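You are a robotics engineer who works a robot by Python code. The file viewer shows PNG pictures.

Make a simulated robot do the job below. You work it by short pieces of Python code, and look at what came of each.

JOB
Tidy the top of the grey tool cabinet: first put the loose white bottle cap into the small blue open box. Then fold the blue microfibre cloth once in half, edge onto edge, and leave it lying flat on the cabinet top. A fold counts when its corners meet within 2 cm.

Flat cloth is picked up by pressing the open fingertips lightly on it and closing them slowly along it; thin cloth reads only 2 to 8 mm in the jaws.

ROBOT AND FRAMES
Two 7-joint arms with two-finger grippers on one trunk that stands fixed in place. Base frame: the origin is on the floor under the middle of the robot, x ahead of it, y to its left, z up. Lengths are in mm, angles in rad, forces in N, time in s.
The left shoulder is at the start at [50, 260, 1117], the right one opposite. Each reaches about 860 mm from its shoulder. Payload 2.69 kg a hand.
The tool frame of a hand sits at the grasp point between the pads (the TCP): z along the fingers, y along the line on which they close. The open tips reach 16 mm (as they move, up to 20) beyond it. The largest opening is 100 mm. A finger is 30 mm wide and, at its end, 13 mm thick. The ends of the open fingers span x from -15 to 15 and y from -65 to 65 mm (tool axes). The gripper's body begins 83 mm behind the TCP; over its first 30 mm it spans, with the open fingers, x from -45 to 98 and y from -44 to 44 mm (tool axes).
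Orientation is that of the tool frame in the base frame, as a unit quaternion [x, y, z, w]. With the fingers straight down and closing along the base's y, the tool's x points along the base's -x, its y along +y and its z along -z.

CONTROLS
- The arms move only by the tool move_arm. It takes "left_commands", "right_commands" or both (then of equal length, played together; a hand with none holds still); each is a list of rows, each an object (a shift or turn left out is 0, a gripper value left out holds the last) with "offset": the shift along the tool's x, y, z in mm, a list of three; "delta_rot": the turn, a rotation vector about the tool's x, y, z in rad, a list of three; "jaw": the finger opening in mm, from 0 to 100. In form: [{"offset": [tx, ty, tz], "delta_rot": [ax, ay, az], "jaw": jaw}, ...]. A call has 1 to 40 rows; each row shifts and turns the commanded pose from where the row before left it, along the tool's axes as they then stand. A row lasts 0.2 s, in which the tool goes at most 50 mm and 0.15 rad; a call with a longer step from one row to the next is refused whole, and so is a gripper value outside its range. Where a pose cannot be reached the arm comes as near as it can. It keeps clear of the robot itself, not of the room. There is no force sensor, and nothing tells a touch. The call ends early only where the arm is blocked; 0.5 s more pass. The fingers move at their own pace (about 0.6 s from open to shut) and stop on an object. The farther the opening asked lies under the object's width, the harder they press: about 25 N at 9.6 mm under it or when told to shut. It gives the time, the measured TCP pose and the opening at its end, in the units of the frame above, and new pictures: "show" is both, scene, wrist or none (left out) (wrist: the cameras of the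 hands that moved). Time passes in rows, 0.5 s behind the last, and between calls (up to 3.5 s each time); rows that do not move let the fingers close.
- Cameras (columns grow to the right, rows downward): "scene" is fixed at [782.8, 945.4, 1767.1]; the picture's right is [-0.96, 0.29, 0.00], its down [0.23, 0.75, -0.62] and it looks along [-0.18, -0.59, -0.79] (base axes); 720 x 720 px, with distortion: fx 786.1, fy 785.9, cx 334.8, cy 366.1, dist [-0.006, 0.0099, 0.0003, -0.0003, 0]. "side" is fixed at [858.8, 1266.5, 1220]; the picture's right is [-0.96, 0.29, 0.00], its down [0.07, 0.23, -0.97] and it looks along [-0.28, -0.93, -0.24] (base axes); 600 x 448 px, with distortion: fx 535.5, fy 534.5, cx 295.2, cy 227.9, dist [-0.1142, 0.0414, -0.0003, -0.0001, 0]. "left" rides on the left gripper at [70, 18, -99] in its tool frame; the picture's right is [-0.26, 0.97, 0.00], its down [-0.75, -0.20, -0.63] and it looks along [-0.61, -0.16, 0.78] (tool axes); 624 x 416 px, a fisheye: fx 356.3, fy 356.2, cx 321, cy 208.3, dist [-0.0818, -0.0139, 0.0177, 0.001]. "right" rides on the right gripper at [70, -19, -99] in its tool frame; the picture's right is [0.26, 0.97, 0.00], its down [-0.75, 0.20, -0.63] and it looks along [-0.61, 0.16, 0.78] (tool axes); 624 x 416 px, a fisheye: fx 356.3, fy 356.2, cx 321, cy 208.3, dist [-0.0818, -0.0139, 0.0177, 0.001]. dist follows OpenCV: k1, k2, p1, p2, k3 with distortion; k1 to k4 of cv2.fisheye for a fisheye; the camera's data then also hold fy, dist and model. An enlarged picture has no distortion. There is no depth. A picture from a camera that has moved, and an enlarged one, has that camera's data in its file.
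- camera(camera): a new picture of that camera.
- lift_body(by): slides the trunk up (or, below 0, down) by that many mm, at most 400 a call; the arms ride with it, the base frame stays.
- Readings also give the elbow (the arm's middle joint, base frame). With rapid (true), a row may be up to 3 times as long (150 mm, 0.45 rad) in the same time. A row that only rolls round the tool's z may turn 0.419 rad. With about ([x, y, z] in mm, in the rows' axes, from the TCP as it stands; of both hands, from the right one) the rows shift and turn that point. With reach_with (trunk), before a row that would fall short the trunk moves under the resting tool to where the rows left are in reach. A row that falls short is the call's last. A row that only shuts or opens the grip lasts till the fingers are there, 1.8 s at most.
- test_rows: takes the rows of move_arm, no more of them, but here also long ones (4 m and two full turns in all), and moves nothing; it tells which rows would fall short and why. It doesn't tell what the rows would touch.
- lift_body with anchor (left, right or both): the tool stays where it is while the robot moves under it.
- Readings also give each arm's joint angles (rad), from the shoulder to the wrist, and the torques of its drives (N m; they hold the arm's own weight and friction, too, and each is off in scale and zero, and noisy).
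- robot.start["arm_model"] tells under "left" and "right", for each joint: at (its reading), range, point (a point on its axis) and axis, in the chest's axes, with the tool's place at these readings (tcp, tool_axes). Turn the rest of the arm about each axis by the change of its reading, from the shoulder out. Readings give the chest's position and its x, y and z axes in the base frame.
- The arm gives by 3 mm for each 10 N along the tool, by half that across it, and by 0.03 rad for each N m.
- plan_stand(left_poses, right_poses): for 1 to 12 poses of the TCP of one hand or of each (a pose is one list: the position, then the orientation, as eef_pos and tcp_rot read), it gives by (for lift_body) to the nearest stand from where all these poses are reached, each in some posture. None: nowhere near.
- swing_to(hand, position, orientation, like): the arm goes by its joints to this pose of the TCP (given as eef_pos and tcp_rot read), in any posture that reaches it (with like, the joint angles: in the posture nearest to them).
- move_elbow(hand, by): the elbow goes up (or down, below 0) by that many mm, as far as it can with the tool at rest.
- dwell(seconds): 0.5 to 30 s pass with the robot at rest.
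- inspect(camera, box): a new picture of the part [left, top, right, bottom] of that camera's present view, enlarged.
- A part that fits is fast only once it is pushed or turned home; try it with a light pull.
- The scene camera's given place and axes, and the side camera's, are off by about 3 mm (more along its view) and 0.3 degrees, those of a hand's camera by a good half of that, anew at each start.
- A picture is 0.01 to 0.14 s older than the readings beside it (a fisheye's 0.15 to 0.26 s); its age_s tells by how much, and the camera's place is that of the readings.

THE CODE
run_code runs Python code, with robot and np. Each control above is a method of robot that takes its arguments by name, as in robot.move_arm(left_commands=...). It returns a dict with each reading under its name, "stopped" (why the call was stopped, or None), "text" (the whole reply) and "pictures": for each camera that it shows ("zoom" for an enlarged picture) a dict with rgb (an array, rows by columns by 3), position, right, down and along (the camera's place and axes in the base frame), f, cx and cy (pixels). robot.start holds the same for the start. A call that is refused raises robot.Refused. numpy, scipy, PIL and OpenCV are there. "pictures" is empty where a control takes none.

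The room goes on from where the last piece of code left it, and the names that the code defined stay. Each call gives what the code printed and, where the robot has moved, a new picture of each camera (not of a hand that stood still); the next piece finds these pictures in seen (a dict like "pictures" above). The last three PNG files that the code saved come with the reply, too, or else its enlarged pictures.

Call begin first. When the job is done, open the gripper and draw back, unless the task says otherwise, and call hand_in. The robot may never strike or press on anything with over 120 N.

Request:
begin()

```text
The code runs in /workdir/runs/start0.
time_s: 0.0
left_eef_pos: [288.5, 431.8, 1144.3]
left_tcp_rot: [0.0, 1.0, -0.001, 0.0]
left_width: 100.1
left_joint angles: [0.422, 1.988, 0.11, 2.042, 2.187, -1.852, 0.492]
left_joint torques: [4.61, 10.06, 6.38, -4.17, -0.07, -0.25, 0.0]
left_elbow: [15.6, 561.0, 1247.1]
right_eef_pos: [373.2, 52.4, 1173.0]
right_tcp_rot: [0.001, 1.0, 0.0, 0.0]
right_width: 100.0
right_joint angles: [2.046, 0.026, -1.316, 1.421, -1.119, 1.876, -1.614]
right_joint torques: [13.94, 3.71, 6.85, -2.61, 0.06, -0.14, -0.14]
right_elbow: [340.6, -249.4, 1273.8]
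trunk travel left (down, up): [-175.0, 148.0]
chest position: [0.0, -0.5, 1116.8]
chest axes: [[1.0, 0.0004, 0.0], [-0.0004, 1.0, 0.0], [0.0, 0.0, 1.0]]
at 0 s; pictures: scene, right, left, side
```

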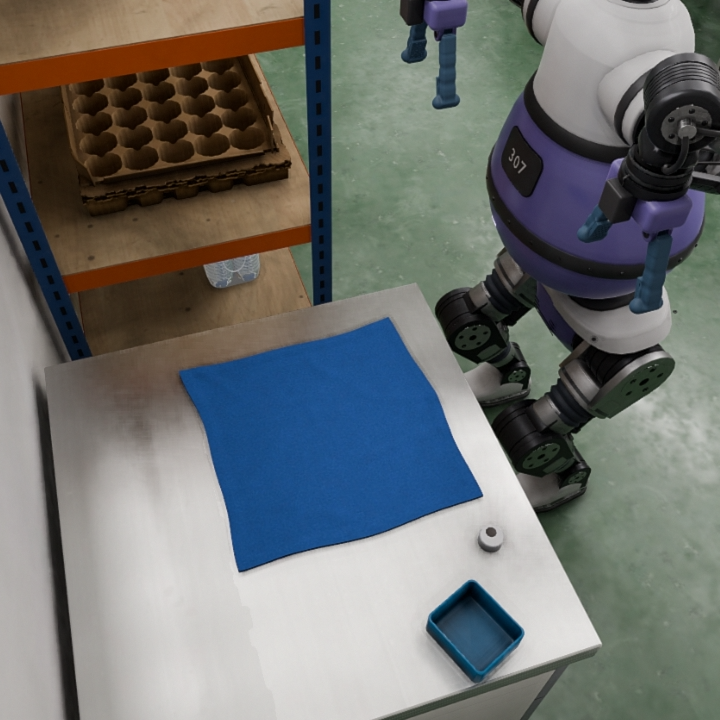

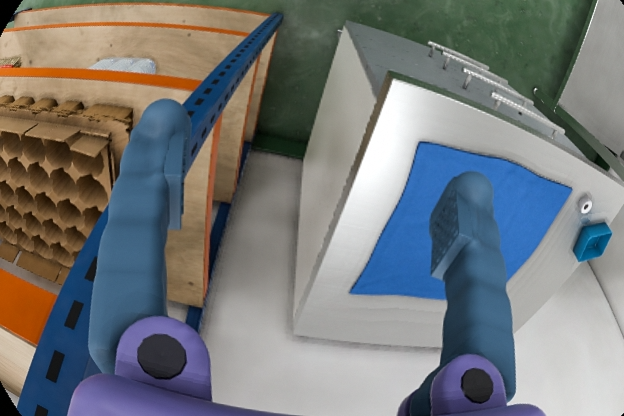

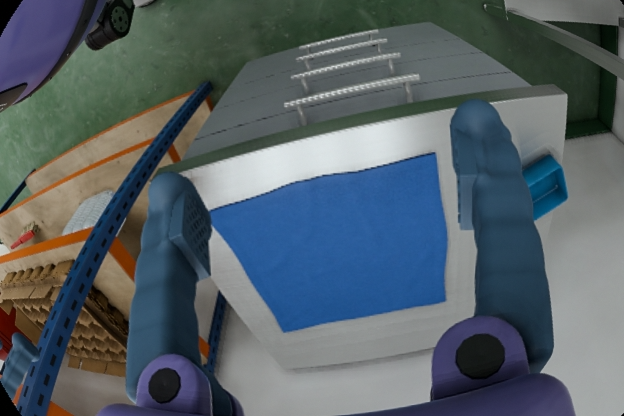

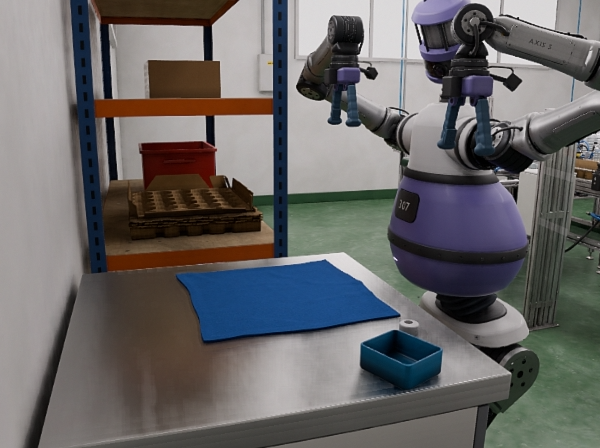

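```python
import json
print(robot.start.keys())
for k,p in robot.start['pictures'].items():
    print(k,{kk:(vv if kk!='rgb' else vv.shape) for kk,vv in p.items()})
print(robot.start['arm_model'])
z1=robot.inspect(camera='scene',box=[410,500,560,690])
z2=robot.inspect(camera='side',box=[340,300,470,400])
print({kk:(vv if kk!='rgb' else vv.shape) for kk,vv in z1['pictures']['zoom'].items()})
print(z1['text'])
```

```text
dict_keys(['stopped', 'text', 'time_s', 'left_eef_pos', 'left_tcp_rot', 'left_width', 'left_joint angles', 'left_joint torques', 'left_elbow', 'right_eef_pos', 'right_tcp_rot', 'right_width', 'right_joint angles', 'right_joint torques', 'right_elbow', 'trunk travel left (down, up)', 'chest position', 'chest axes', 'pictures', 'arm_model'])
scene {'position': array([ 782.8,  945.4, 1767.1]), 'right': array([-0.9558,  0.2941,  0.    ]), 'down': array([ 0.2316,  0.7527, -0.6163]), 'along': array([-0.1813, -0.5891, -0.7875]), 'f': 786.1, 'cx': 334.8, 'cy': 366.1, 'fy': 785.9, 'dist': array([-0.006 ,  0.0099,  0.0003, -0.0003,  0.    ]), 'model': 'radial', 'age_s': 0.105, 'rgb': (720, 720, 3)}
right {'position': array([ 305. ,   35.1, 1271. ]), 'right': array([-0.2587,  0.966 ,  0.0023]), 'down': array([0.7495, 0.1992, 0.6314]), 'along': array([ 0.6094,  0.1651, -0.7754]), 'f': 356.3, 'cx': 321.0, 'cy': 208.3, 'fy': 356.2, 'dist': array([-0.0818, -0.0139,  0.0177,  0.001 ]), 'model': 'fisheye', 'age_s': 0.176, 'rgb': (416, 624, 3)}
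left {'position': array([ 217.8,  450.3, 1240.4]), 'right': array([0.2567, 0.9665, 0.0011]), 'down': array([ 0.7507, -0.2   ,  0.6297]), 'along': array([ 0.6088, -0.1607, -0.7769]), 'f': 356.3, 'cx': 321.0, 'cy': 208.3, 'fy': 356.2, 'dist': array([-0.0818, -0.0139,  0.0177,  0.001 ]), 'model': 'fisheye', 'age_s': 0.189, 'rgb': (416, 624, 3)}
side {'position': array([ 858.8, 1266.5, 1220. ]), 'right': array([-0.9569,  0.2903,  0.    ]), 'down': array([ 0.0694,  0.2287, -0.971 ]), 'along': array([-0.2819, -0.9292, -0.239 ]), 'f': 535.5, 'cx': 295.2, 'cy': 227.9, 'fy': 534.5, 'dist': array([-1.142e-01,  4.140e-02, -3.000e-04, -1.000e-04,  0.000e+00]), 'model': 'radial', 'age_s': 0.047, 'rgb': (448, 600, 3)}
{'left': {'at': [0.42202, 1.98828, 0.10996, 2.04134, 2.18707, -1.8511, 0.49253], 'range': [[-1.15192, 2.96706], [-0.40143, 2.56563], [-2.56563, 2.56563], [0.03491, 2.51327], [-2.86234, 2.86234], [-2.00713, 2.00713], [-3.00197, 3.00197]], 'point': [[50.0, 191.4, 0.0], [50.0, 260.0, 0.0], [33.6, 350.5, 36.6], [12.5, 560.8, 132.0], [104.1, 530.2, 171.5], [288.4, 431.4, 231.7], [288.4, 431.4, 176.7]], 'axis': [[0.0, -1.0, 0.0], [0.9123, 0.0, 0.4096], [0.1661, -0.9141, -0.3699], [0.4723, 0.403, -0.7839], [-0.8469, 0.454, -0.2768], [-0.4724, -0.8814, -0.0004], [-0.0003, -0.0003, 1.0]], 'slides': [False, False, False, False, False, False, False], 'tcp': [288.5, 431.4, 26.7], 'tool_axes': [[-1.0, -0.0005, -0.0003], [-0.0005, 1.0, 0.0003], [0.0003, 0.0003, -1.0]]}, 'right': {'at': [2.04553, 0.02601, -1.31615, 1.41983, -1.11911, 1.87658, -1.61513], 'range': [[-1.15192, 2.96706], [-0.40143, 2.56563], [-2.56563, 2.56563], [0.03491, 2.51327], [-2.86234, 2.86234], [-2.00713, 2.00713], [-3.00197, 3.00197]], 'point': [[50.0, -191.4, 0.0], [50.0, -260.0, 0.0], [138.0, -262.6, 45.2], [341.6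, -249.2, 155.5], [363.7, -155.1, 194.7], [372.9, 52.2, 260.3], [372.9, 52.2, 205.3]], 'axis': [[0.0, -1.0, 0.0], [0.4571, 0.0, -0.8894], [0.8891, -0.026, 0.4569], [-0.4482, -0.2518, 0.8577], [0.042, 0.9525, 0.3016], [-0.999, 0.0441, -0.0002], [0.0002, 0.0006, -1.0]], 'slides': [False, False, False, False, False, False, False], 'tcp': [372.9, 52.3, 55.3], 'tool_axes': [[-1.0, -0.0003, -0.0002], [-0.0003, 1.0, 0.0006], [0.0002, 0.0006, -1.0]]}}
{'position': array([ 782.8,  945.4, 1767.1]), 'right': array([-0.9558,  0.2941,  0.    ]), 'down': array([ 0.2316,  0.7527, -0.6163]), 'along': array([-0.1813, -0.5891, -0.7875]), 'f': 2974.7, 'cx': -209.1, 'cy': -506.9, 'age_s': 0.105, 'rgb': (720, 720, 3)}
3.78 times; it has an f, cx and cy of its own
at 0 s; pictures: 002_zoom.png, 003_zoom.png
```

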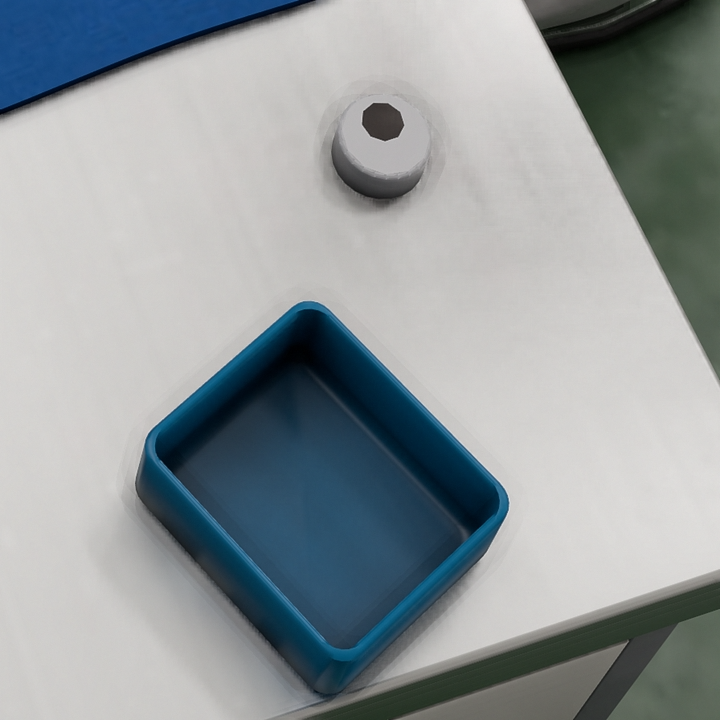

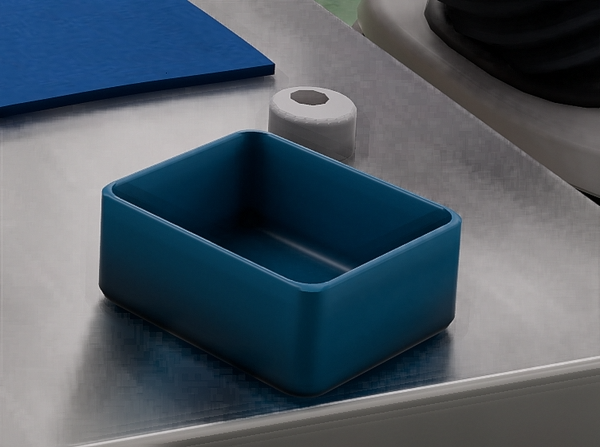

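```python
import cv2
from PIL import Image
from scipy.spatial.transform import Rotation as R
def ray(p,uv):
    uv=np.array(uv,float)
    f=p['f'];fy=p.get('fy',f)
    K=np.array([[f,0,p['cx']],[0,fy,p['cy']],[0,0,1]])
    m=p.get('model')
    if m=='fisheye':
        n=cv2.fisheye.undistortPoints(uv.reshape(1,1,2),K,np.array(p['dist'],float).reshape(4,1)).ravel()
    elif m=='radial':
        n=cv2.undistortPoints(uv.reshape(1,1,2),K,np.array(p['dist'],float)).ravel()
    else:
        n=np.array([(uv[0]-p['cx'])/f,(uv[1]-p['cy'])/fy])
    d=np.array(p['right'])*n[0]+np.array(p['down'])*n[1]+np.array(p['along'])
    return np.array(p['position'],float),d/np.linalg.norm(d)
def onz(p,uv,z):
    o,d=ray(p,uv); return o+d*(z-o[2])/d[2]
def tri(*obs):
    A=np.zeros((3,3));b=np.zeros(3);rs=[]
    for p,uv in obs:
        o,d=ray(p,uv);M=np.eye(3)-np.outer(d,d);A+=M;b+=M@o;rs.append((o,M))
    x=np.linalg.solve(A,b)
    return x,[round(float(np.linalg.norm(M@(x-o))),1) for o,M in rs]
def proj(p,X):
    X=np.array(X,float)-p['position']
    c=np.array([X@p['right'],X@p['down'],X@p['along']])
    f=p['f'];fy=p.get('fy',f)
    K=np.array([[f,0,p['cx']],[0,fy,p['cy']],[0,0,1]])
    m=p.get('model')
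    if m=='fisheye':
        return cv2.fisheye.projectPoints(c.reshape(1,1,3),np.zeros(3),np.zeros(3),K,np.array(p['dist'],float).reshape(4,1))[0].ravel()
    d=np.array(p['dist'],float) if m=='radial' else np.zeros(5)
    return cv2.projectPoints(c.reshape(1,1,3),np.zeros(3),np.zeros(3),K,d)[0].ravel()
np.set_printoptions(precision=1,suppress=True)
P=robot.start['pictures']
sc,sd,L,Rr=P['scene'],P['side'],P['left'],P['right']
Z1=z1['pictures']['zoom'];Z2=z2['pictures']['zoom']
print('A near right',tri((sc,(388,318)),(sd,(326,260)),(L,(210,211)),(Rr,(420,142))))
print('B near left',tri((sc,(482,495)),(sd,(400,315)),(L,(436,153)),(Rr,(572,187))))
print('C far left',tri((sc,(239,571)),(sd,(204,341)),(L,(446,301))))
print('D far right',tri((sc,(180,372)),(sd,(177,274)),(L,(284,332)),(Rr,(350,293))))
print('cloth B z',tri((sc,(482,495)),(Z2,(274,65))))
print('cap top',tri((Z1,(383,121)),(Z2,(310,97))))
for a,b in [((308,303),(250,131)),((507,497),(461,216)),((343,657),(312,289)),((148,443),(104,188))]:
    print('box',tri((Z1,a),(Z2,b)))
print('cab',tri((sc,(601,644)),(sd,(511,374)),(L,(566,94))))
print('cab',tri((sc,(415,283)),(sd,(343,252)),(Rr,(391,77))))
print('cab',tri((sc,(45,367)),(sd,(83,274)),(Rr,(293,335))))
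```

```text
A near right (array([473.3, 217.5, 873.2]), [4.4, 2.8, 5.5, 3.7])
B near left (array([457.6, 534.3, 872.1]), [2.3, 2.0, 0.6, 0.6])
C far left (array([779. , 542.9, 874.4]), [1.0, 1.4, 1.0])
D far right (array([792.5, 222.5, 875. ]), [0.5, 2.1, 0.6, 2.6])
cloth B z (array([455.6, 531.4, 869.7]), [1.7, 1.7])
cap top (array([470.6, 587.3, 882.1]), [1.0, 1.0])
box (array([524.1, 643.8, 901. ]), [0.9, 0.9])
box (array([491.6, 716. , 900.8]), [1.4, 1.4])
box (array([556.3, 743.7, 901.2]), [0.9, 0.9])
box (array([587.1, 670.1, 902.1]), [0.6, 0.6])
cab (array([402.6, 747. , 865. ]), [1.7, 2.4, 1.2])
cab (array([404.7, 149.9, 866.9]), [0.4, 1.4, 1.1])
cab (array([978.8, 153.7, 871. ]), [1.2, 2.7, 3.0])
at 0 s; pictures: none, as the robot has not moved
```

```python
ST={'r':robot.start}
def pose(h='left'):
    r=ST['r']; return np.array(r[h+'_eef_pos'],float),R.from_quat(r[h+'_tcp_rot'])
DOWN=R.from_quat([0,1,0,0])
def ori(yaw=0,tilt=0,tdir=0):
    # yaw about base z (deg); then fingers lean by tilt deg toward base direction tdir (deg)
    a=np.radians(tdir); ax=np.array([np.sin(a),-np.cos(a),0])
    return R.from_rotvec(ax*np.radians(tilt))*R.from_euler('z',yaw,degrees=True)*DOWN
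def mkrows(wps,start,step=30,rstep=0.12):
    p,q=start; rows=[]
    for w in wps:
        p1=np.array(w[0],float) if w[0] is not None else p
        q1=w[1] if len(w)>1 and w[1] is not None else q
        jaw=w[2] if len(w)>2 else None
        st=w[3] if len(w)>3 else step
        rv=(q.inv()*q1).as_rotvec()
        n=max(1,int(np.ceil(np.linalg.norm(p1-p)/st)),int(np.ceil(np.linalg.norm(rv)/rstep)))
        for i in range(n):
            qi=q*R.from_rotvec(rv*i/n)
            row={'offset':[float(x) for x in qi.inv().apply((p1-p)/n)],'delta_rot':[float(x) for x in rv/n]}
            if jaw is not None: row['jaw']=float(jaw)
            rows.append(row)
        p,q=p1,q1
    return rows
def rep(r,h='left'):
    ST['r']=r
    q=R.from_quat(r[h+'_tcp_rot'])
    print(h,'t',r['time_s'],'pos',r[h+'_eef_pos'],'z-axis',np.round(q.apply([0,0,1]),3).tolist(),'y-axis',np.round(q.apply([0,1,0]),3).tolist(),'w',r[h+'_width'],'stopped',r['stopped'])
    print('   q',r[h+'_joint angles'],'tq',r[h+'_joint torques'],'elb',r[h+'_elbow'],'chest',r['chest position'])
def go(wps,h='left',step=30,rstep=0.12,**kw):
    rows=mkrows(wps,pose(h),step,rstep)
    for i in range(0,len(rows),40):
        r=robot.move_arm(**{h+'_commands':rows[i:i+40]},**kw); rep(r,h)
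        if r['stopped']: print(r['text']); break
    return r
def test(wps,h='left',start=None):
    rows=mkrows(wps,pose(h),4000,3.0)
    t=robot.test_rows(**{h+'_commands':rows}); print(t['text']); return t
test([([470,587,1000],ori(0)),([470,587,885],ori(0)),([470,587,960],ori(0)),([540,693,960],ori(24)),([540,693,890],ori(24))])
r=go([([470,587,1000],ori(10))])
print(r['text'])
```

```text
left hand would fall short: row 4, 5 (row 4: joint 1 at its end (1 is at the shoulder); short by 16.0 mm and 0.052 rad; no clear posture reaches the last pose from here; it does with the tool turned by [0.105, -0.244, 0.0] rad about the base axes; with reach_with the robot looks for a place from which the rows are in reach)
left t 2.5 pos [470.6, 586.0, 1000.7] z-axis [-0.002, -0.0, -1.0] y-axis [-0.175, 0.985, 0.0] w 100.1 stopped None
   q [-0.56, 2.094, 0.298, 1.311, 2.086, -1.4, 0.094] tq [12.46, 11.41, 6.74, -3.78, -0.14, -0.15, 0.05] elb [157.0, 541.3, 1250.7] chest [-0.2, -0.5, 1117.0]
time_s: 2.5
left_eef_pos: [470.6, 586.0, 1000.7]
left_tcp_rot: [-0.088, 0.996, 0.0, -0.001]
left_width: 100.1
left_joint angles: [-0.56, 2.094, 0.298, 1.311, 2.086, -1.4, 0.094]
left_joint torques: [12.46, 11.41, 6.74, -3.78, -0.14, -0.15, 0.05]
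left_elbow: [157.0, 541.3, 1250.7]
right_eef_pos: [373.0, 52.4, 1173.1]
right_tcp_rot: [0.001, 1.0, 0.0, 0.001]
right_width: 100.0
right_joint angles: [2.046, 0.026, -1.316, 1.421, -1.119, 1.876, -1.616]
right_joint torques: [13.53, 3.25, 6.96, -2.9, 0.13, -0.11, -0.15]
right_elbow: [340.6, -249.4, 1273.8]
left joints allow a turn about the tool's z of: [3.142, -3.316]
trunk travel left (down, up): [-175.0, 148.0]
chest position: [-0.2, -0.5, 1117.0]
chest axes: [[1.0, 0.0, 0.0003], [0.0, 1.0, 0.0], [-0.0003, 0.0, 1.0]]
at 2 s; pictures: scene, left, side
```

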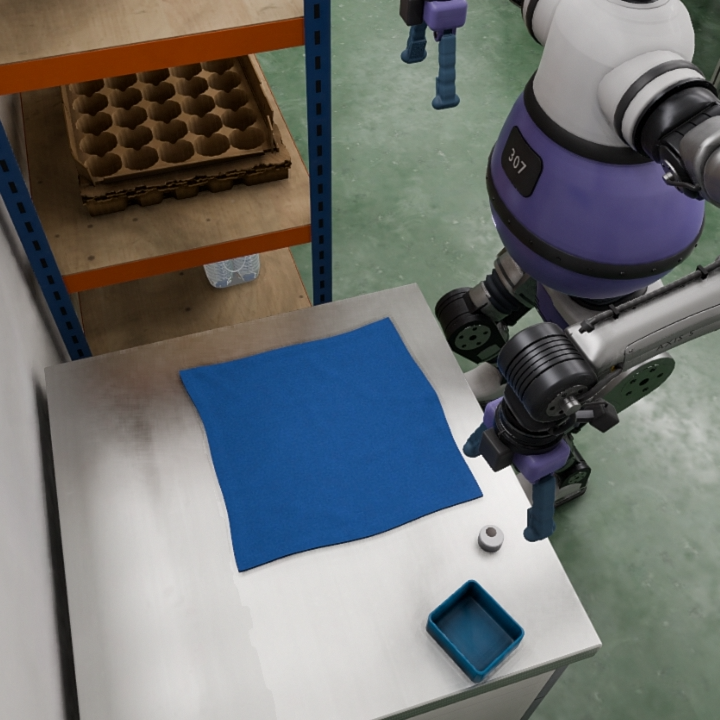

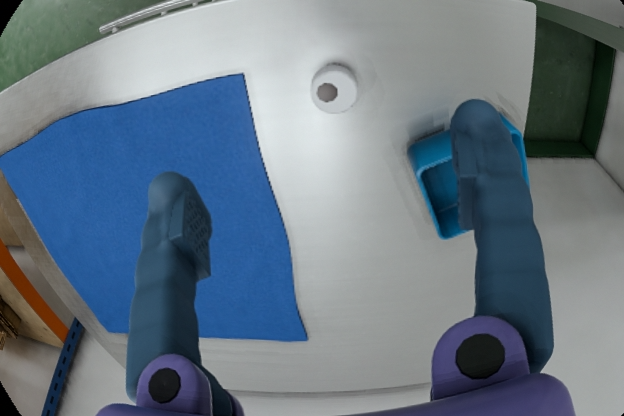

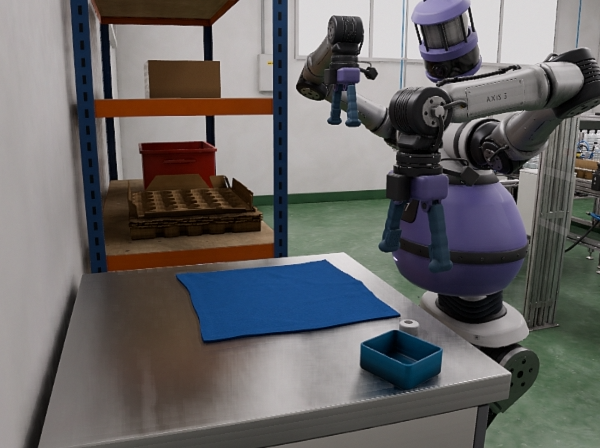

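```python
L1=seen['left']
z3=robot.inspect(camera='left',box=[290,45,380,135]); Z3=z3['pictures']['zoom']
print({k:(v if k!='rgb' else v.shape) for k,v in Z3.items()})
print('B',tri((sc,(482,495)),(Z2,(274,65)),(L1,(244,73)),(L,(436,153))))
print('C',tri((sc,(239,571)),(sd,(204,341)),(L1,(307,340)),(L,(446,301))))
for t in (8,12,16):
    test([([470,587,960],ori(24,t,42)),([540,693,960],ori(24,t,42)),([540,693,895],ori(24,t,42))])
```

```text
{'position': array([ 397.1,  593.1, 1098.1]), 'right': array([ 0.1,  1. , -0. ]), 'down': array([ 0.8, -0.1,  0.6]), 'along': array([ 0.6, -0.1, -0.8]), 'f': 2069.1, 'cx': 220.3, 'cy': 1057.4, 'age_s': 0.201, 'rgb': (624, 624, 3)}
B (array([457.8, 534.9, 872.4]), [2.7, 2.0, 1.7, 0.2])
C (array([779.3, 543.4, 875.6]), [1.2, 2.3, 2.2, 0.4])
every row is in reach
every row is in reach
every row is in reach
at 2 s; pictures: scene, side, 007_zoom.png
```

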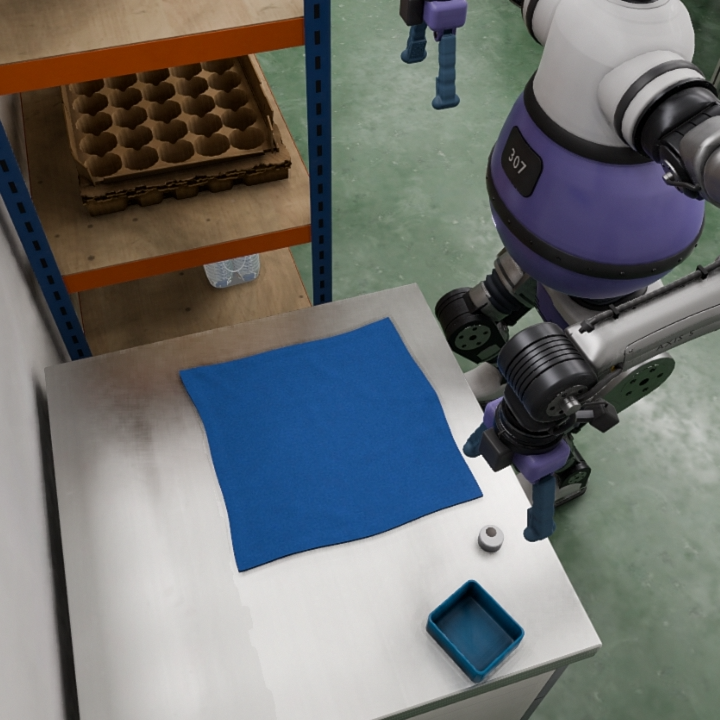

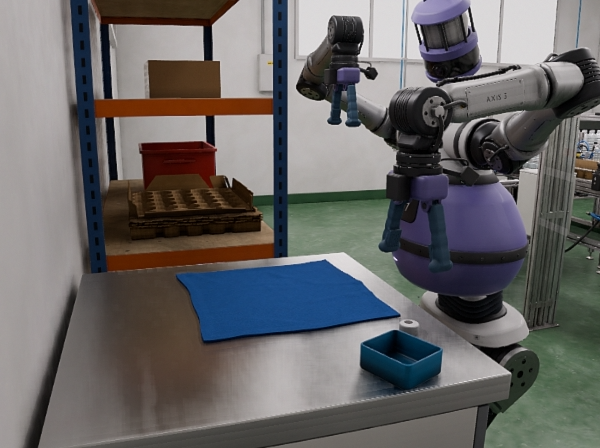

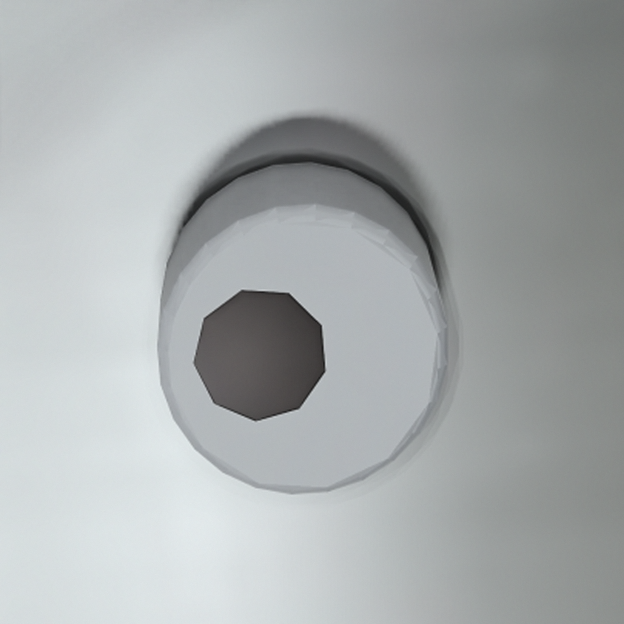

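```python
x,e=tri((Z1,(383,121)),(Z2,(310,97)),(Z3,(260,355)));print(x,e)
print(tri((Z1,(383,121)),(Z3,(260,355))),tri((Z2,(310,97)),(Z3,(260,355))))
zt=x[2]
c=onz(Z3,(303,352),zt-1);print('centre',c,'dia',np.linalg.norm(onz(Z3,(159,355),zt-2)-onz(Z3,(447,355),zt-2)))
# bottom near edge vs top near edge
for z in (864,866,868,870): print(z,onz(Z3,(303,162),z), onz(Z3,(303,207),zt-1))
print('box from wrist',onz(L1,(408,150),901),onz(L1,(440,238),901))
```

```text
[473.2 590.2 885.4] [1.8, 2.2, 1.6]
(array([473.8, 590.1, 888.9]), [0.5, 0.5]) (array([473.6, 591.4, 885. ]), [1.6, 1.6])
centre [475.2 595.  884.4] dia 30.122966559189233
864 [462.1 596.3 864. ] [460.7 595.8 884.4]
866 [461.6 596.3 866. ] [460.7 595.8 884.4]
868 [461.  596.3 868. ] [460.7 595.8 884.4]
870 [460.4 596.2 870. ] [460.7 595.8 884.4]
box from wrist [511.3 639.9 901. ] [593.4 672.5 901. ]
at 2 s; pictures: none, as the robot has not moved
```

```python
QC=ori(24,10,24)
test([([475,594,940],QC),([475,594,890],QC),([475,594,950],QC),([541,695,950],QC),([541,695,895],QC)])
r=go([([475-2,594-1,940],QC,56),([473,593,905],QC,56,12)])
z4=robot.inspect(camera='side',box=[360,270,460,350])
z5=robot.inspect(camera='left',box=[220,60,440,230])
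```

```text
every row is in reach
left t 4.2 pos [471.8, 594.7, 903.8] z-axis [0.162, 0.073, -0.984] y-axis [-0.405, 0.914, 0.001] w 56.1 stopped None
   q [-0.583, 1.97, 0.192, 1.497, 1.874, -1.035, 0.463] tq [11.74, 11.62, 7.44, -3.26, -0.23, -0.06, 0.0] elb [139.1, 560.0, 1219.1] chest [-0.1, -0.5, 1117.0]
at 4 s; pictures: scene, left, side, 014_zoom.png, 015_zoom.png
```

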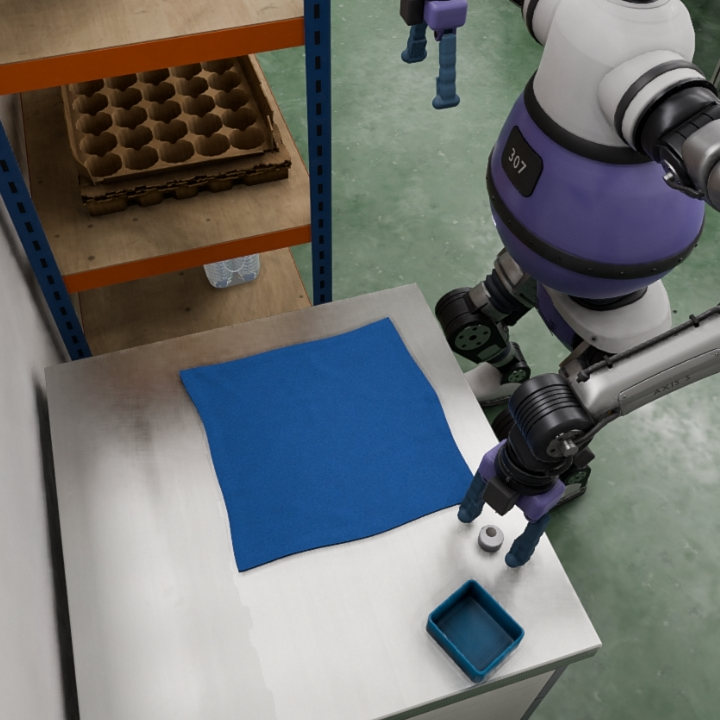

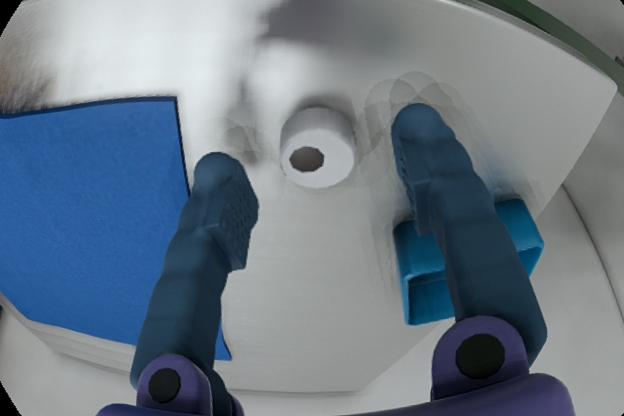

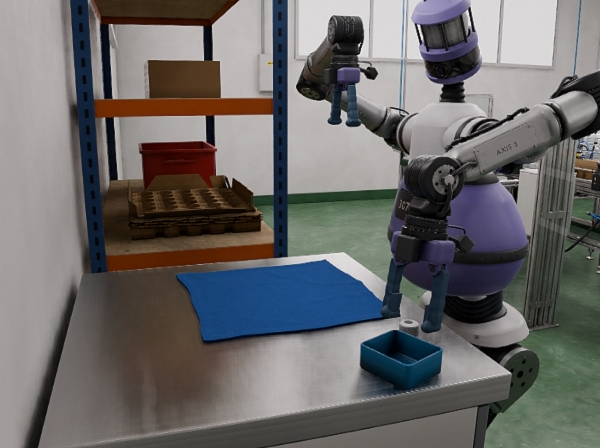

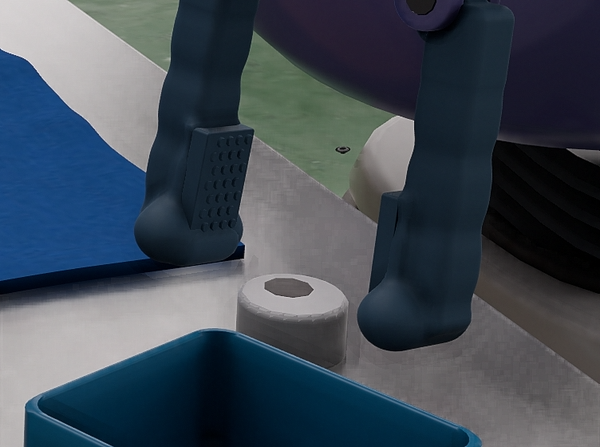

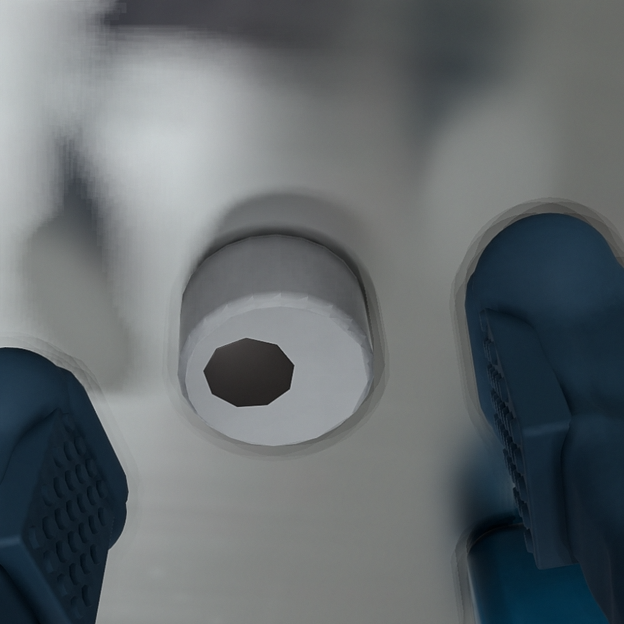

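```python
Z4=z4['pictures']['zoom'];Z5=z5['pictures']['zoom'];L2=seen['left']
x,e=tri((Z5,(249,372)),(Z3,(260,355)));print(x,e)
for z in (882,884,886): print(z,onz(Z5,(276,370),z),onz(Z3,(303,352),z-1))
for z in (864,866,868,870): print(z,onz(Z5,(276,234),z),onz(Z3,(303,162),z))
print('B',tri((L2,(176,97)),(L1,(244,73)),(L,(436,153))))
print('box',onz(L2,(394,228),901),onz(L2,(407,324),901),onz(L2,(524,199),901))
p,q=pose()
for s in (-1,1):
    X=p+q.apply([0,s*34,19]); print(X,proj(Z4,X),proj(Z5,X))
```

```text
[475.  590.3 885. ] [0.2, 0.2]
882 [476.8 594.6 882. ] [476.5 595.  881. ]
884 [475.1 594.3 884. ] [475.7 595.  883. ]
886 [473.4 593.9 886. ] [475.  594.9 885. ]
864 [464.  593.4 864. ] [462.1 596.3 864. ]
866 [462.7 593.1 866. ] [461.6 596.3 866. ]
868 [461.5 592.8 868. ] [461.  596.3 868. ]
870 [460.2 592.5 870. ] [460.4 596.2 870. ]
B (array([459.2, 535.3, 870.1]), [0.5, 0.4, 0.2])
box [493.7 628.4 901. ] [597.5 674.8 901. ] [468.8 684.8 901. ]
[488.6 565.  885.1] [191.8 254.3] [ 81.8 421.7]
[461.1 627.2 885.1] [389.7 330.5] [511.6 323.9]
at 4 s; pictures: none, as the robot has not moved
```

```python
r=go([([474,594,891.5],QC,56,6)])
r=robot.move_arm(left_commands=[{'jaw':j} for j in (48,40,34,28,22,20,20)]);rep(r)
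z4=robot.inspect(camera='side',box=[360,270,460,350])
r=go([([474,594,950],QC,20,12)])
```

```text
left t 5.2 pos [474.7, 593.7, 892.3] z-axis [0.162, 0.073, -0.984] y-axis [-0.405, 0.914, 0.001] w 56.1 stopped None
   q [-0.63, 1.977, 0.206, 1.487, 1.88, -1.004, 0.464] tq [11.34, 11.12, 7.03, -2.96, -0.22, 0.01, 0.01] elb [143.8, 561.4, 1213.8] chest [0.0, -0.5, 1117.0]
left t 7.8 pos [474.5, 593.7, 892.1] z-axis [0.162, 0.073, -0.984] y-axis [-0.405, 0.914, 0.001] w 30.4 stopped None
   q [-0.63, 1.976, 0.206, 1.489, 1.878, -1.004, 0.464] tq [11.63, 11.69, 7.36, -3.24, -0.14, -0.07, 0.01] elb [145.2, 561.7, 1213.2] chest [0.0, -0.5, 1117.0]
left t 9.2 pos [474.2, 594.4, 949.2] z-axis [0.157, 0.064, -0.985] y-axis [-0.406, 0.914, -0.006] w 30.4 stopped None
   q [-0.489, 1.983, 0.204, 1.478, 1.904, -1.147, 0.438] tq [11.18, 13.26, 7.85, -3.67, -0.09, -0.14, -0.02] elb [131.5, 560.7, 1227.1] chest [-0.1, -0.5, 1117.0]
at 9 s; pictures: scene, left, side, 019_zoom.png
```

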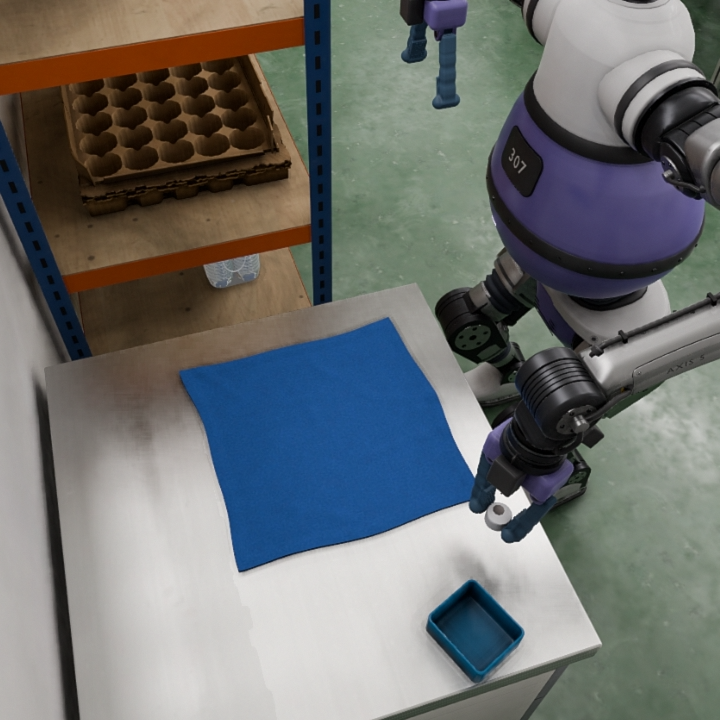

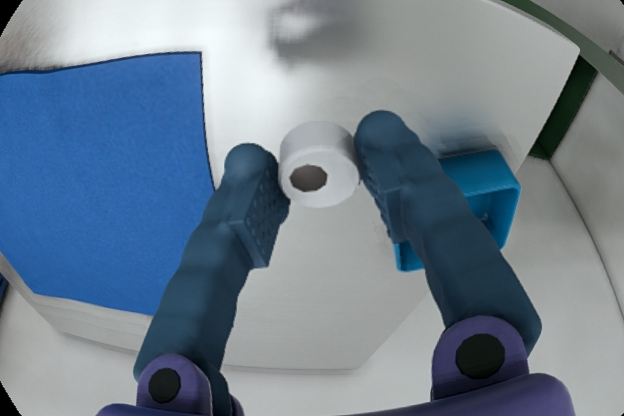

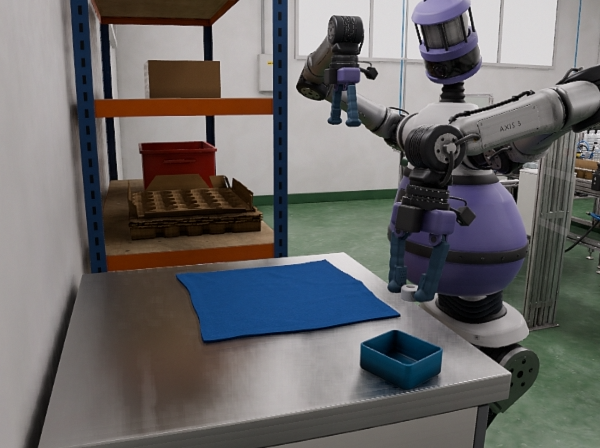

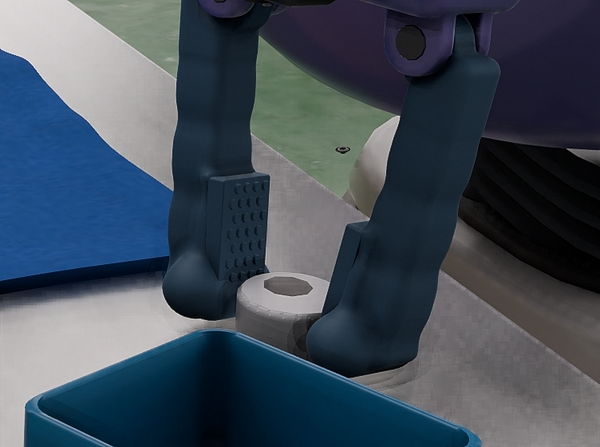

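```python
r=go([([541,696,945],QC,20,20)])
z5=robot.inspect(camera='left',box=[170,0,470,300])
z4=robot.inspect(camera='side',box=[340,290,470,400])
```

```text
left t 11.0 pos [540.7, 695.6, 945.2] z-axis [0.159, 0.075, -0.984] y-axis [-0.412, 0.911, 0.003] w 30.4 stopped None
   q [-1.079, 2.178, 0.501, 0.721, 2.253, -1.211, -0.035] tq [15.51, 6.75, 4.29, -4.79, -0.14, 0.03, 0.04] elb [230.0, 524.0, 1196.2] chest [-0.1, -0.5, 1117.0]
at 11 s; pictures: scene, left, side, 023_zoom.png, 024_zoom.png
```

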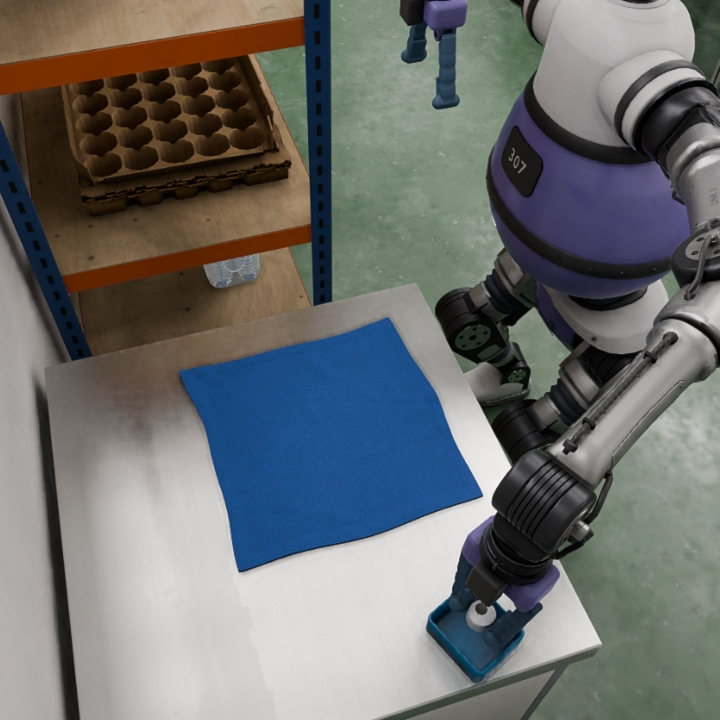

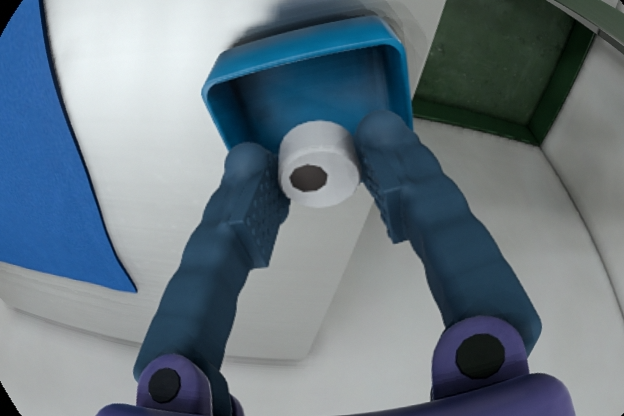

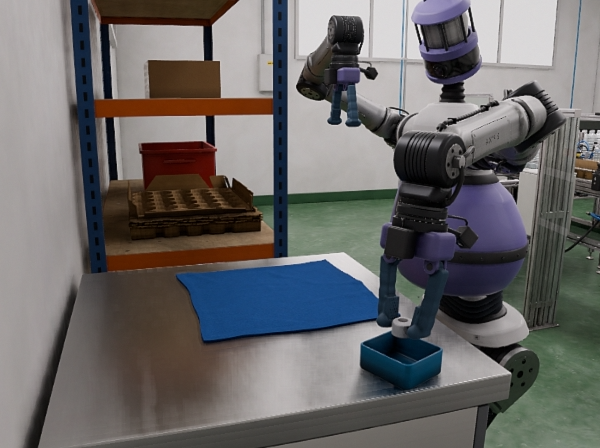

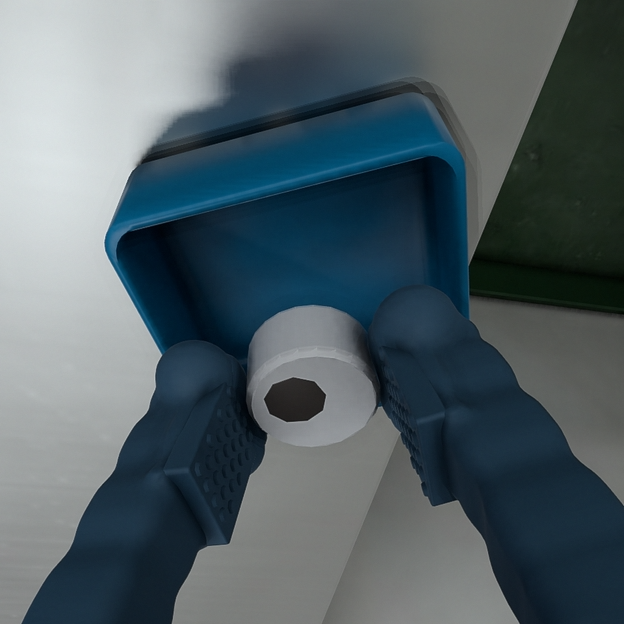

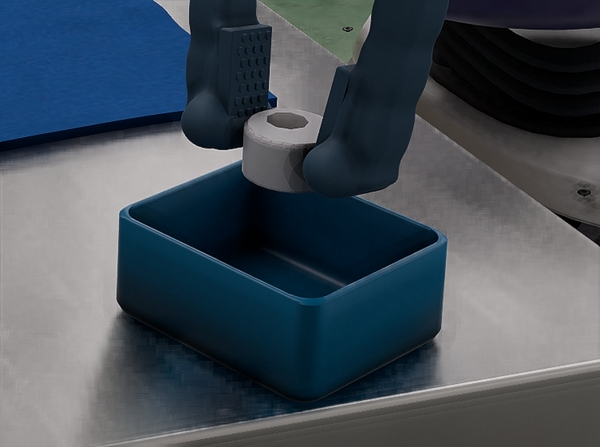

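```python
Z5=z5['pictures']['zoom'];Z4=z4['pictures']['zoom']
p,q=pose()
for uv in [(118,243),(160,345),(135,230),(435,155),(456,175),(468,300),(111,240),(455,158)]:
    X=onz(Z5,uv,904); print(uv,X,R.from_euler('z',24,degrees=True).inv().apply(X-p))
print(tri((Z5,(111,240)),(Z1,(308,303))),tri((Z5,(455,158)),(Z1,(507,497))))
```

```text
(118, 243) [528.1 648.8 904. ] [-30.6 -37.6 -41.2]
(160, 345) [557.5 657.5 904. ] [ -0.1 -41.6 -41.2]
(135, 230) [524.2 652.9 904. ] [-32.4 -32.3 -41.2]
(435, 155) [497.6 717.4 904. ] [-30.5  37.5 -41.2]
(456, 175) [501.  723.5 904. ] [-25.   41.6 -41.2]
(468, 300) [531.7 738.3 904. ] [  9.2  42.7 -41.2]
(111, 240) [527.5 647.2 904. ] [-31.7 -38.8 -41.2]
(455, 158) [497.5 722.  904. ] [-28.7  41.7 -41.2]
(array([526.5, 646.6, 906.3]), [1.2, 1.2]) (array([495.7, 718.8, 911.1]), [0.9, 0.9])
at 11 s; pictures: none, as the robot has not moved
```

```python
r=go([([541,696,915],QC,20,10),([541,696,897],QC,20,5)])
z4=robot.inspect(camera='side',box=[340,290,470,400])
r=robot.move_arm(left_commands=[{'jaw':j} for j in (30,37,37,37)]);rep(r)
z5=robot.inspect(camera='left',box=[170,0,470,300])
r=go([([540,695,930],QC,37,8),([520,660,1000],QC,37,25)])
```

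```text
left t 13.0 pos [540.7, 696.3, 897.7] z-axis [0.155, 0.076, -0.985] y-axis [-0.407, 0.913, 0.006] w 30.4 stopped None
   q [-1.145, 2.22, 0.353, 0.716, 2.442, -1.094, -0.096] tq [15.02, 6.57, 4.09, -6.03, -0.15, -0.07, 0.04] elb [242.3, 518.1, 1180.6] chest [-0.1, 0.3, 1113.7]
left t 14.1 pos [540.8, 696.2, 897.6] z-axis [0.155, 0.076, -0.985] y-axis [-0.407, 0.913, 0.006] w 36.4 stopped None
   q [-1.147, 2.22, 0.354, 0.714, 2.442, -1.094, -0.096] tq [15.51, 6.45, 3.78, -5.73, -0.07, -0.05, 0.01] elb [242.3, 518.1, 1180.6] chest [-0.0, 0.3, 1113.7]
left t 16.4 pos [519.6, 661.3, 999.6] z-axis [0.153, 0.067, -0.986] y-axis [-0.406, 0.914, -0.001] w 36.4 stopped None
   q [-0.73, 2.196, 0.22, 0.995, 2.281, -1.204, 0.073] tq [13.66, 11.72, 5.82, -5.39, 0.01, -0.13, -0.04] elb [194.8, 526.2, 1250.8] chest [-0.3, -0.0, 1118.5]
at 16 s; pictures: scene, left, side, 027_zoom.png, 029_zoom.png
```

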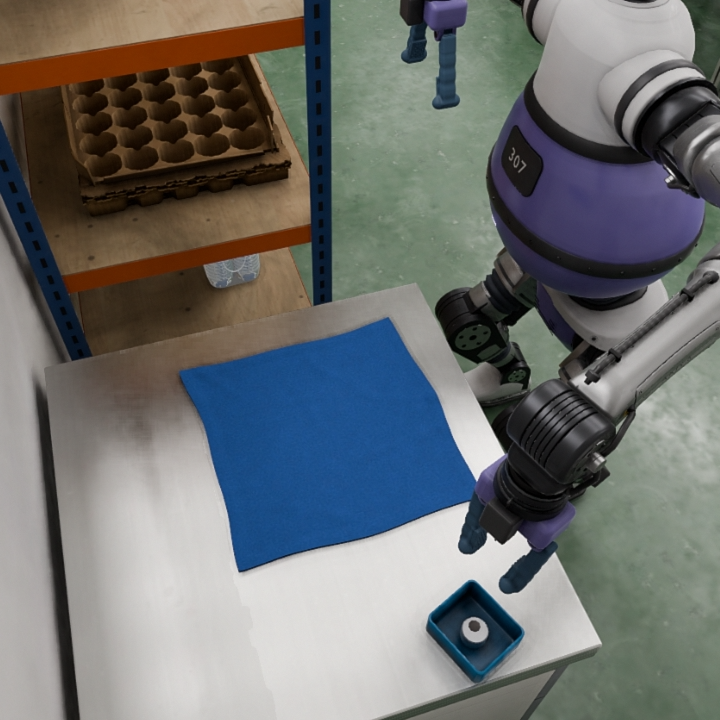

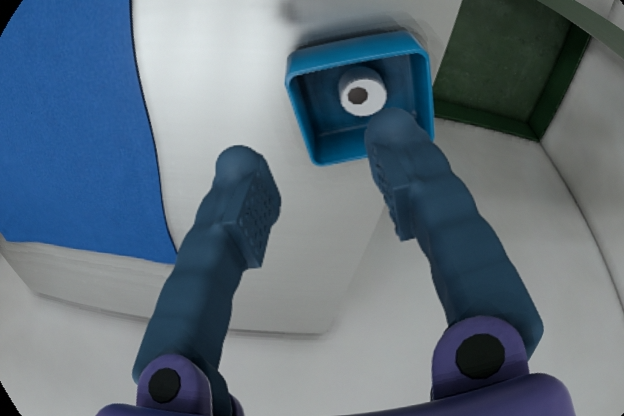

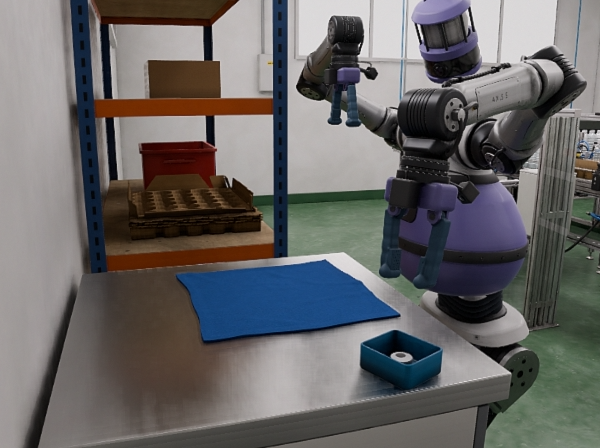

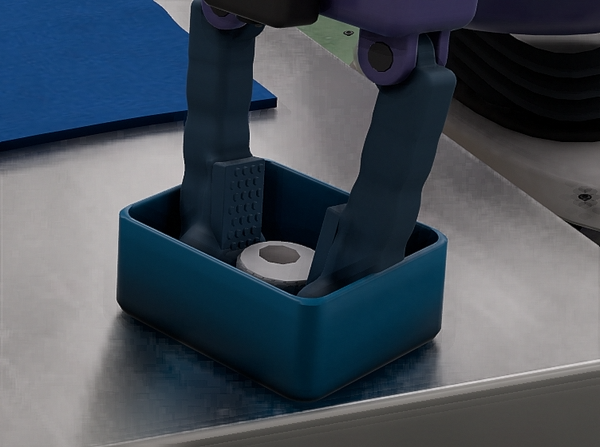

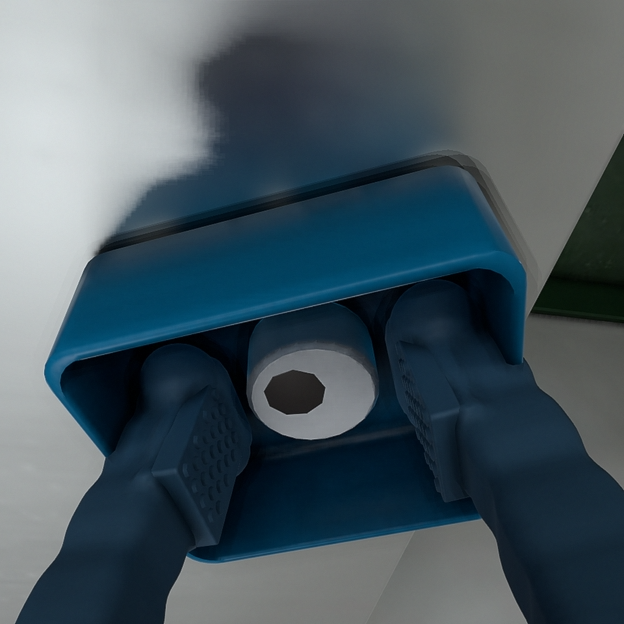

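```python
def projN(p,X):
    X=np.array(X,float).reshape(-1,3)-p['position']
    c=np.stack([X@p['right'],X@p['down'],X@p['along']],1)
    f=p['f'];fy=p.get('fy',f)
    K=np.array([[f,0,p['cx']],[0,fy,p['cy']],[0,0,1]])
    m=p.get('model')
    if m=='fisheye':
        return cv2.fisheye.projectPoints(c.reshape(-1,1,3),np.zeros(3),np.zeros(3),K,np.array(p['dist'],float).reshape(4,1))[0].reshape(-1,2)
    if m=='radial':
        return cv2.projectPoints(c.reshape(-1,1,3),np.zeros(3),np.zeros(3),K,np.array(p['dist'],float))[0].reshape(-1,2)
    return np.stack([c[:,0]/c[:,2]*f+p['cx'],c[:,1]/c[:,2]*fy+p['cy']],1)
def ortho(p,z=872,x0=400,x1=860,y0=140,y1=620,s=2,name='ortho.png'):
    xs=x1-np.arange((x1-x0)*s)/s; ys=y1-np.arange((y1-y0)*s)/s
    XX,YY=np.meshgrid(xs,ys,indexing='ij')
    uv=projN(p,np.stack([XX.ravel(),YY.ravel(),np.full(XX.size,z)],1)).reshape(XX.shape+(2,)).astype(np.float32)
    im=cv2.remap(np.ascontiguousarray(p['rgb']),uv[...,0],uv[...,1],cv2.INTER_LINEAR)
    g=im.copy()
    for x in range((x0//50+1)*50,x1,50):
        cv2.line(g,(0,(x1-x)*s),(g.shape[1],(x1-x)*s),(255,255,0),1); cv2.putText(im,str(x),(2,(x1-x)*s-2),0,0.45,(255,0,0),1)
    for y in range((y0//50+1)*50,y1,50):
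        cv2.line(g,((y1-y)*s,0),((y1-y)*s,g.shape[0]),(255,255,0),1); cv2.putText(im,str(y),((y1-y)*s+2,12),0,0.45,(255,0,0),1)
    im=cv2.addWeighted(im,0.75,g,0.25,0)
    Image.fromarray(im).save(name); return im
zs=robot.inspect(camera='scene',box=[150,260,510,620])['pictures']['zoom']
ortho(zs)
def PS(h,pos,q):
    try:
        r=robot.plan_stand(**{h+'_poses':[list(map(float,pos))+list(map(float,q.as_quat()))]})
        return r['text']
    except robot.Refused as e: return str(e)
for nm,h,pos in [('A','right',(485,230,888)),('B','right',(470,520,888)),('D','right',(780,235,888)),('midnear','right',(470,380,888)),('C','left',(768,530,888)),('D','left',(780,235,888)),('midL','left',(620,530,888)),('midR','left',(632,230,888))]:
    sh=np.array([50,260 if h=='left' else -260]); d=np.array(pos[:2])-sh; a=np.degrees(np.arctan2(d[1],d[0]))
    print(nm,h,round(np.linalg.norm(d)),round(a))
    for t in (0,15,30,45,60):
        s=PS(h,pos,ori(a,t,a)); print('   ',t,s[:110].replace('\n',' '))
```

```text
A right 655 48
    0 by: None
    15 by: 0.0
    30 by: 0.0
    45 by: 0.0
    60 by: 0.0
B right 886 62
    0 by: None
    15 by: None
    30 by: None
    45 by: None
    60 by: None
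D right 882 34
    0 by: None
    15 by: None
    30 by: None
    45 by: None
    60 by: None
midnear right 766 57
    0 by: None
    15 by: None
    30 by: None
    45 by: None
    60 by: None
C left 767 21
    0 by: None
    15 by: None
    30 by: None
    45 by: None
    60 by: -100.0
D left 730 -2
    0 by: None
    15 by: None
    30 by: None
    45 by: -100.0
    60 by: -100.0
midL left 631 25
    0 by: None
    15 by: 0.0
    30 by: 0.0
    45 by: 0.0
    60 by: 0.0
midR left 583 -3
    0 by: 0.0
    15 by: 0.0
    30 by: 0.0
    45 by: 0.0
    60 by: 0.0
at 16 s; pictures: scene, side, ortho.png
```

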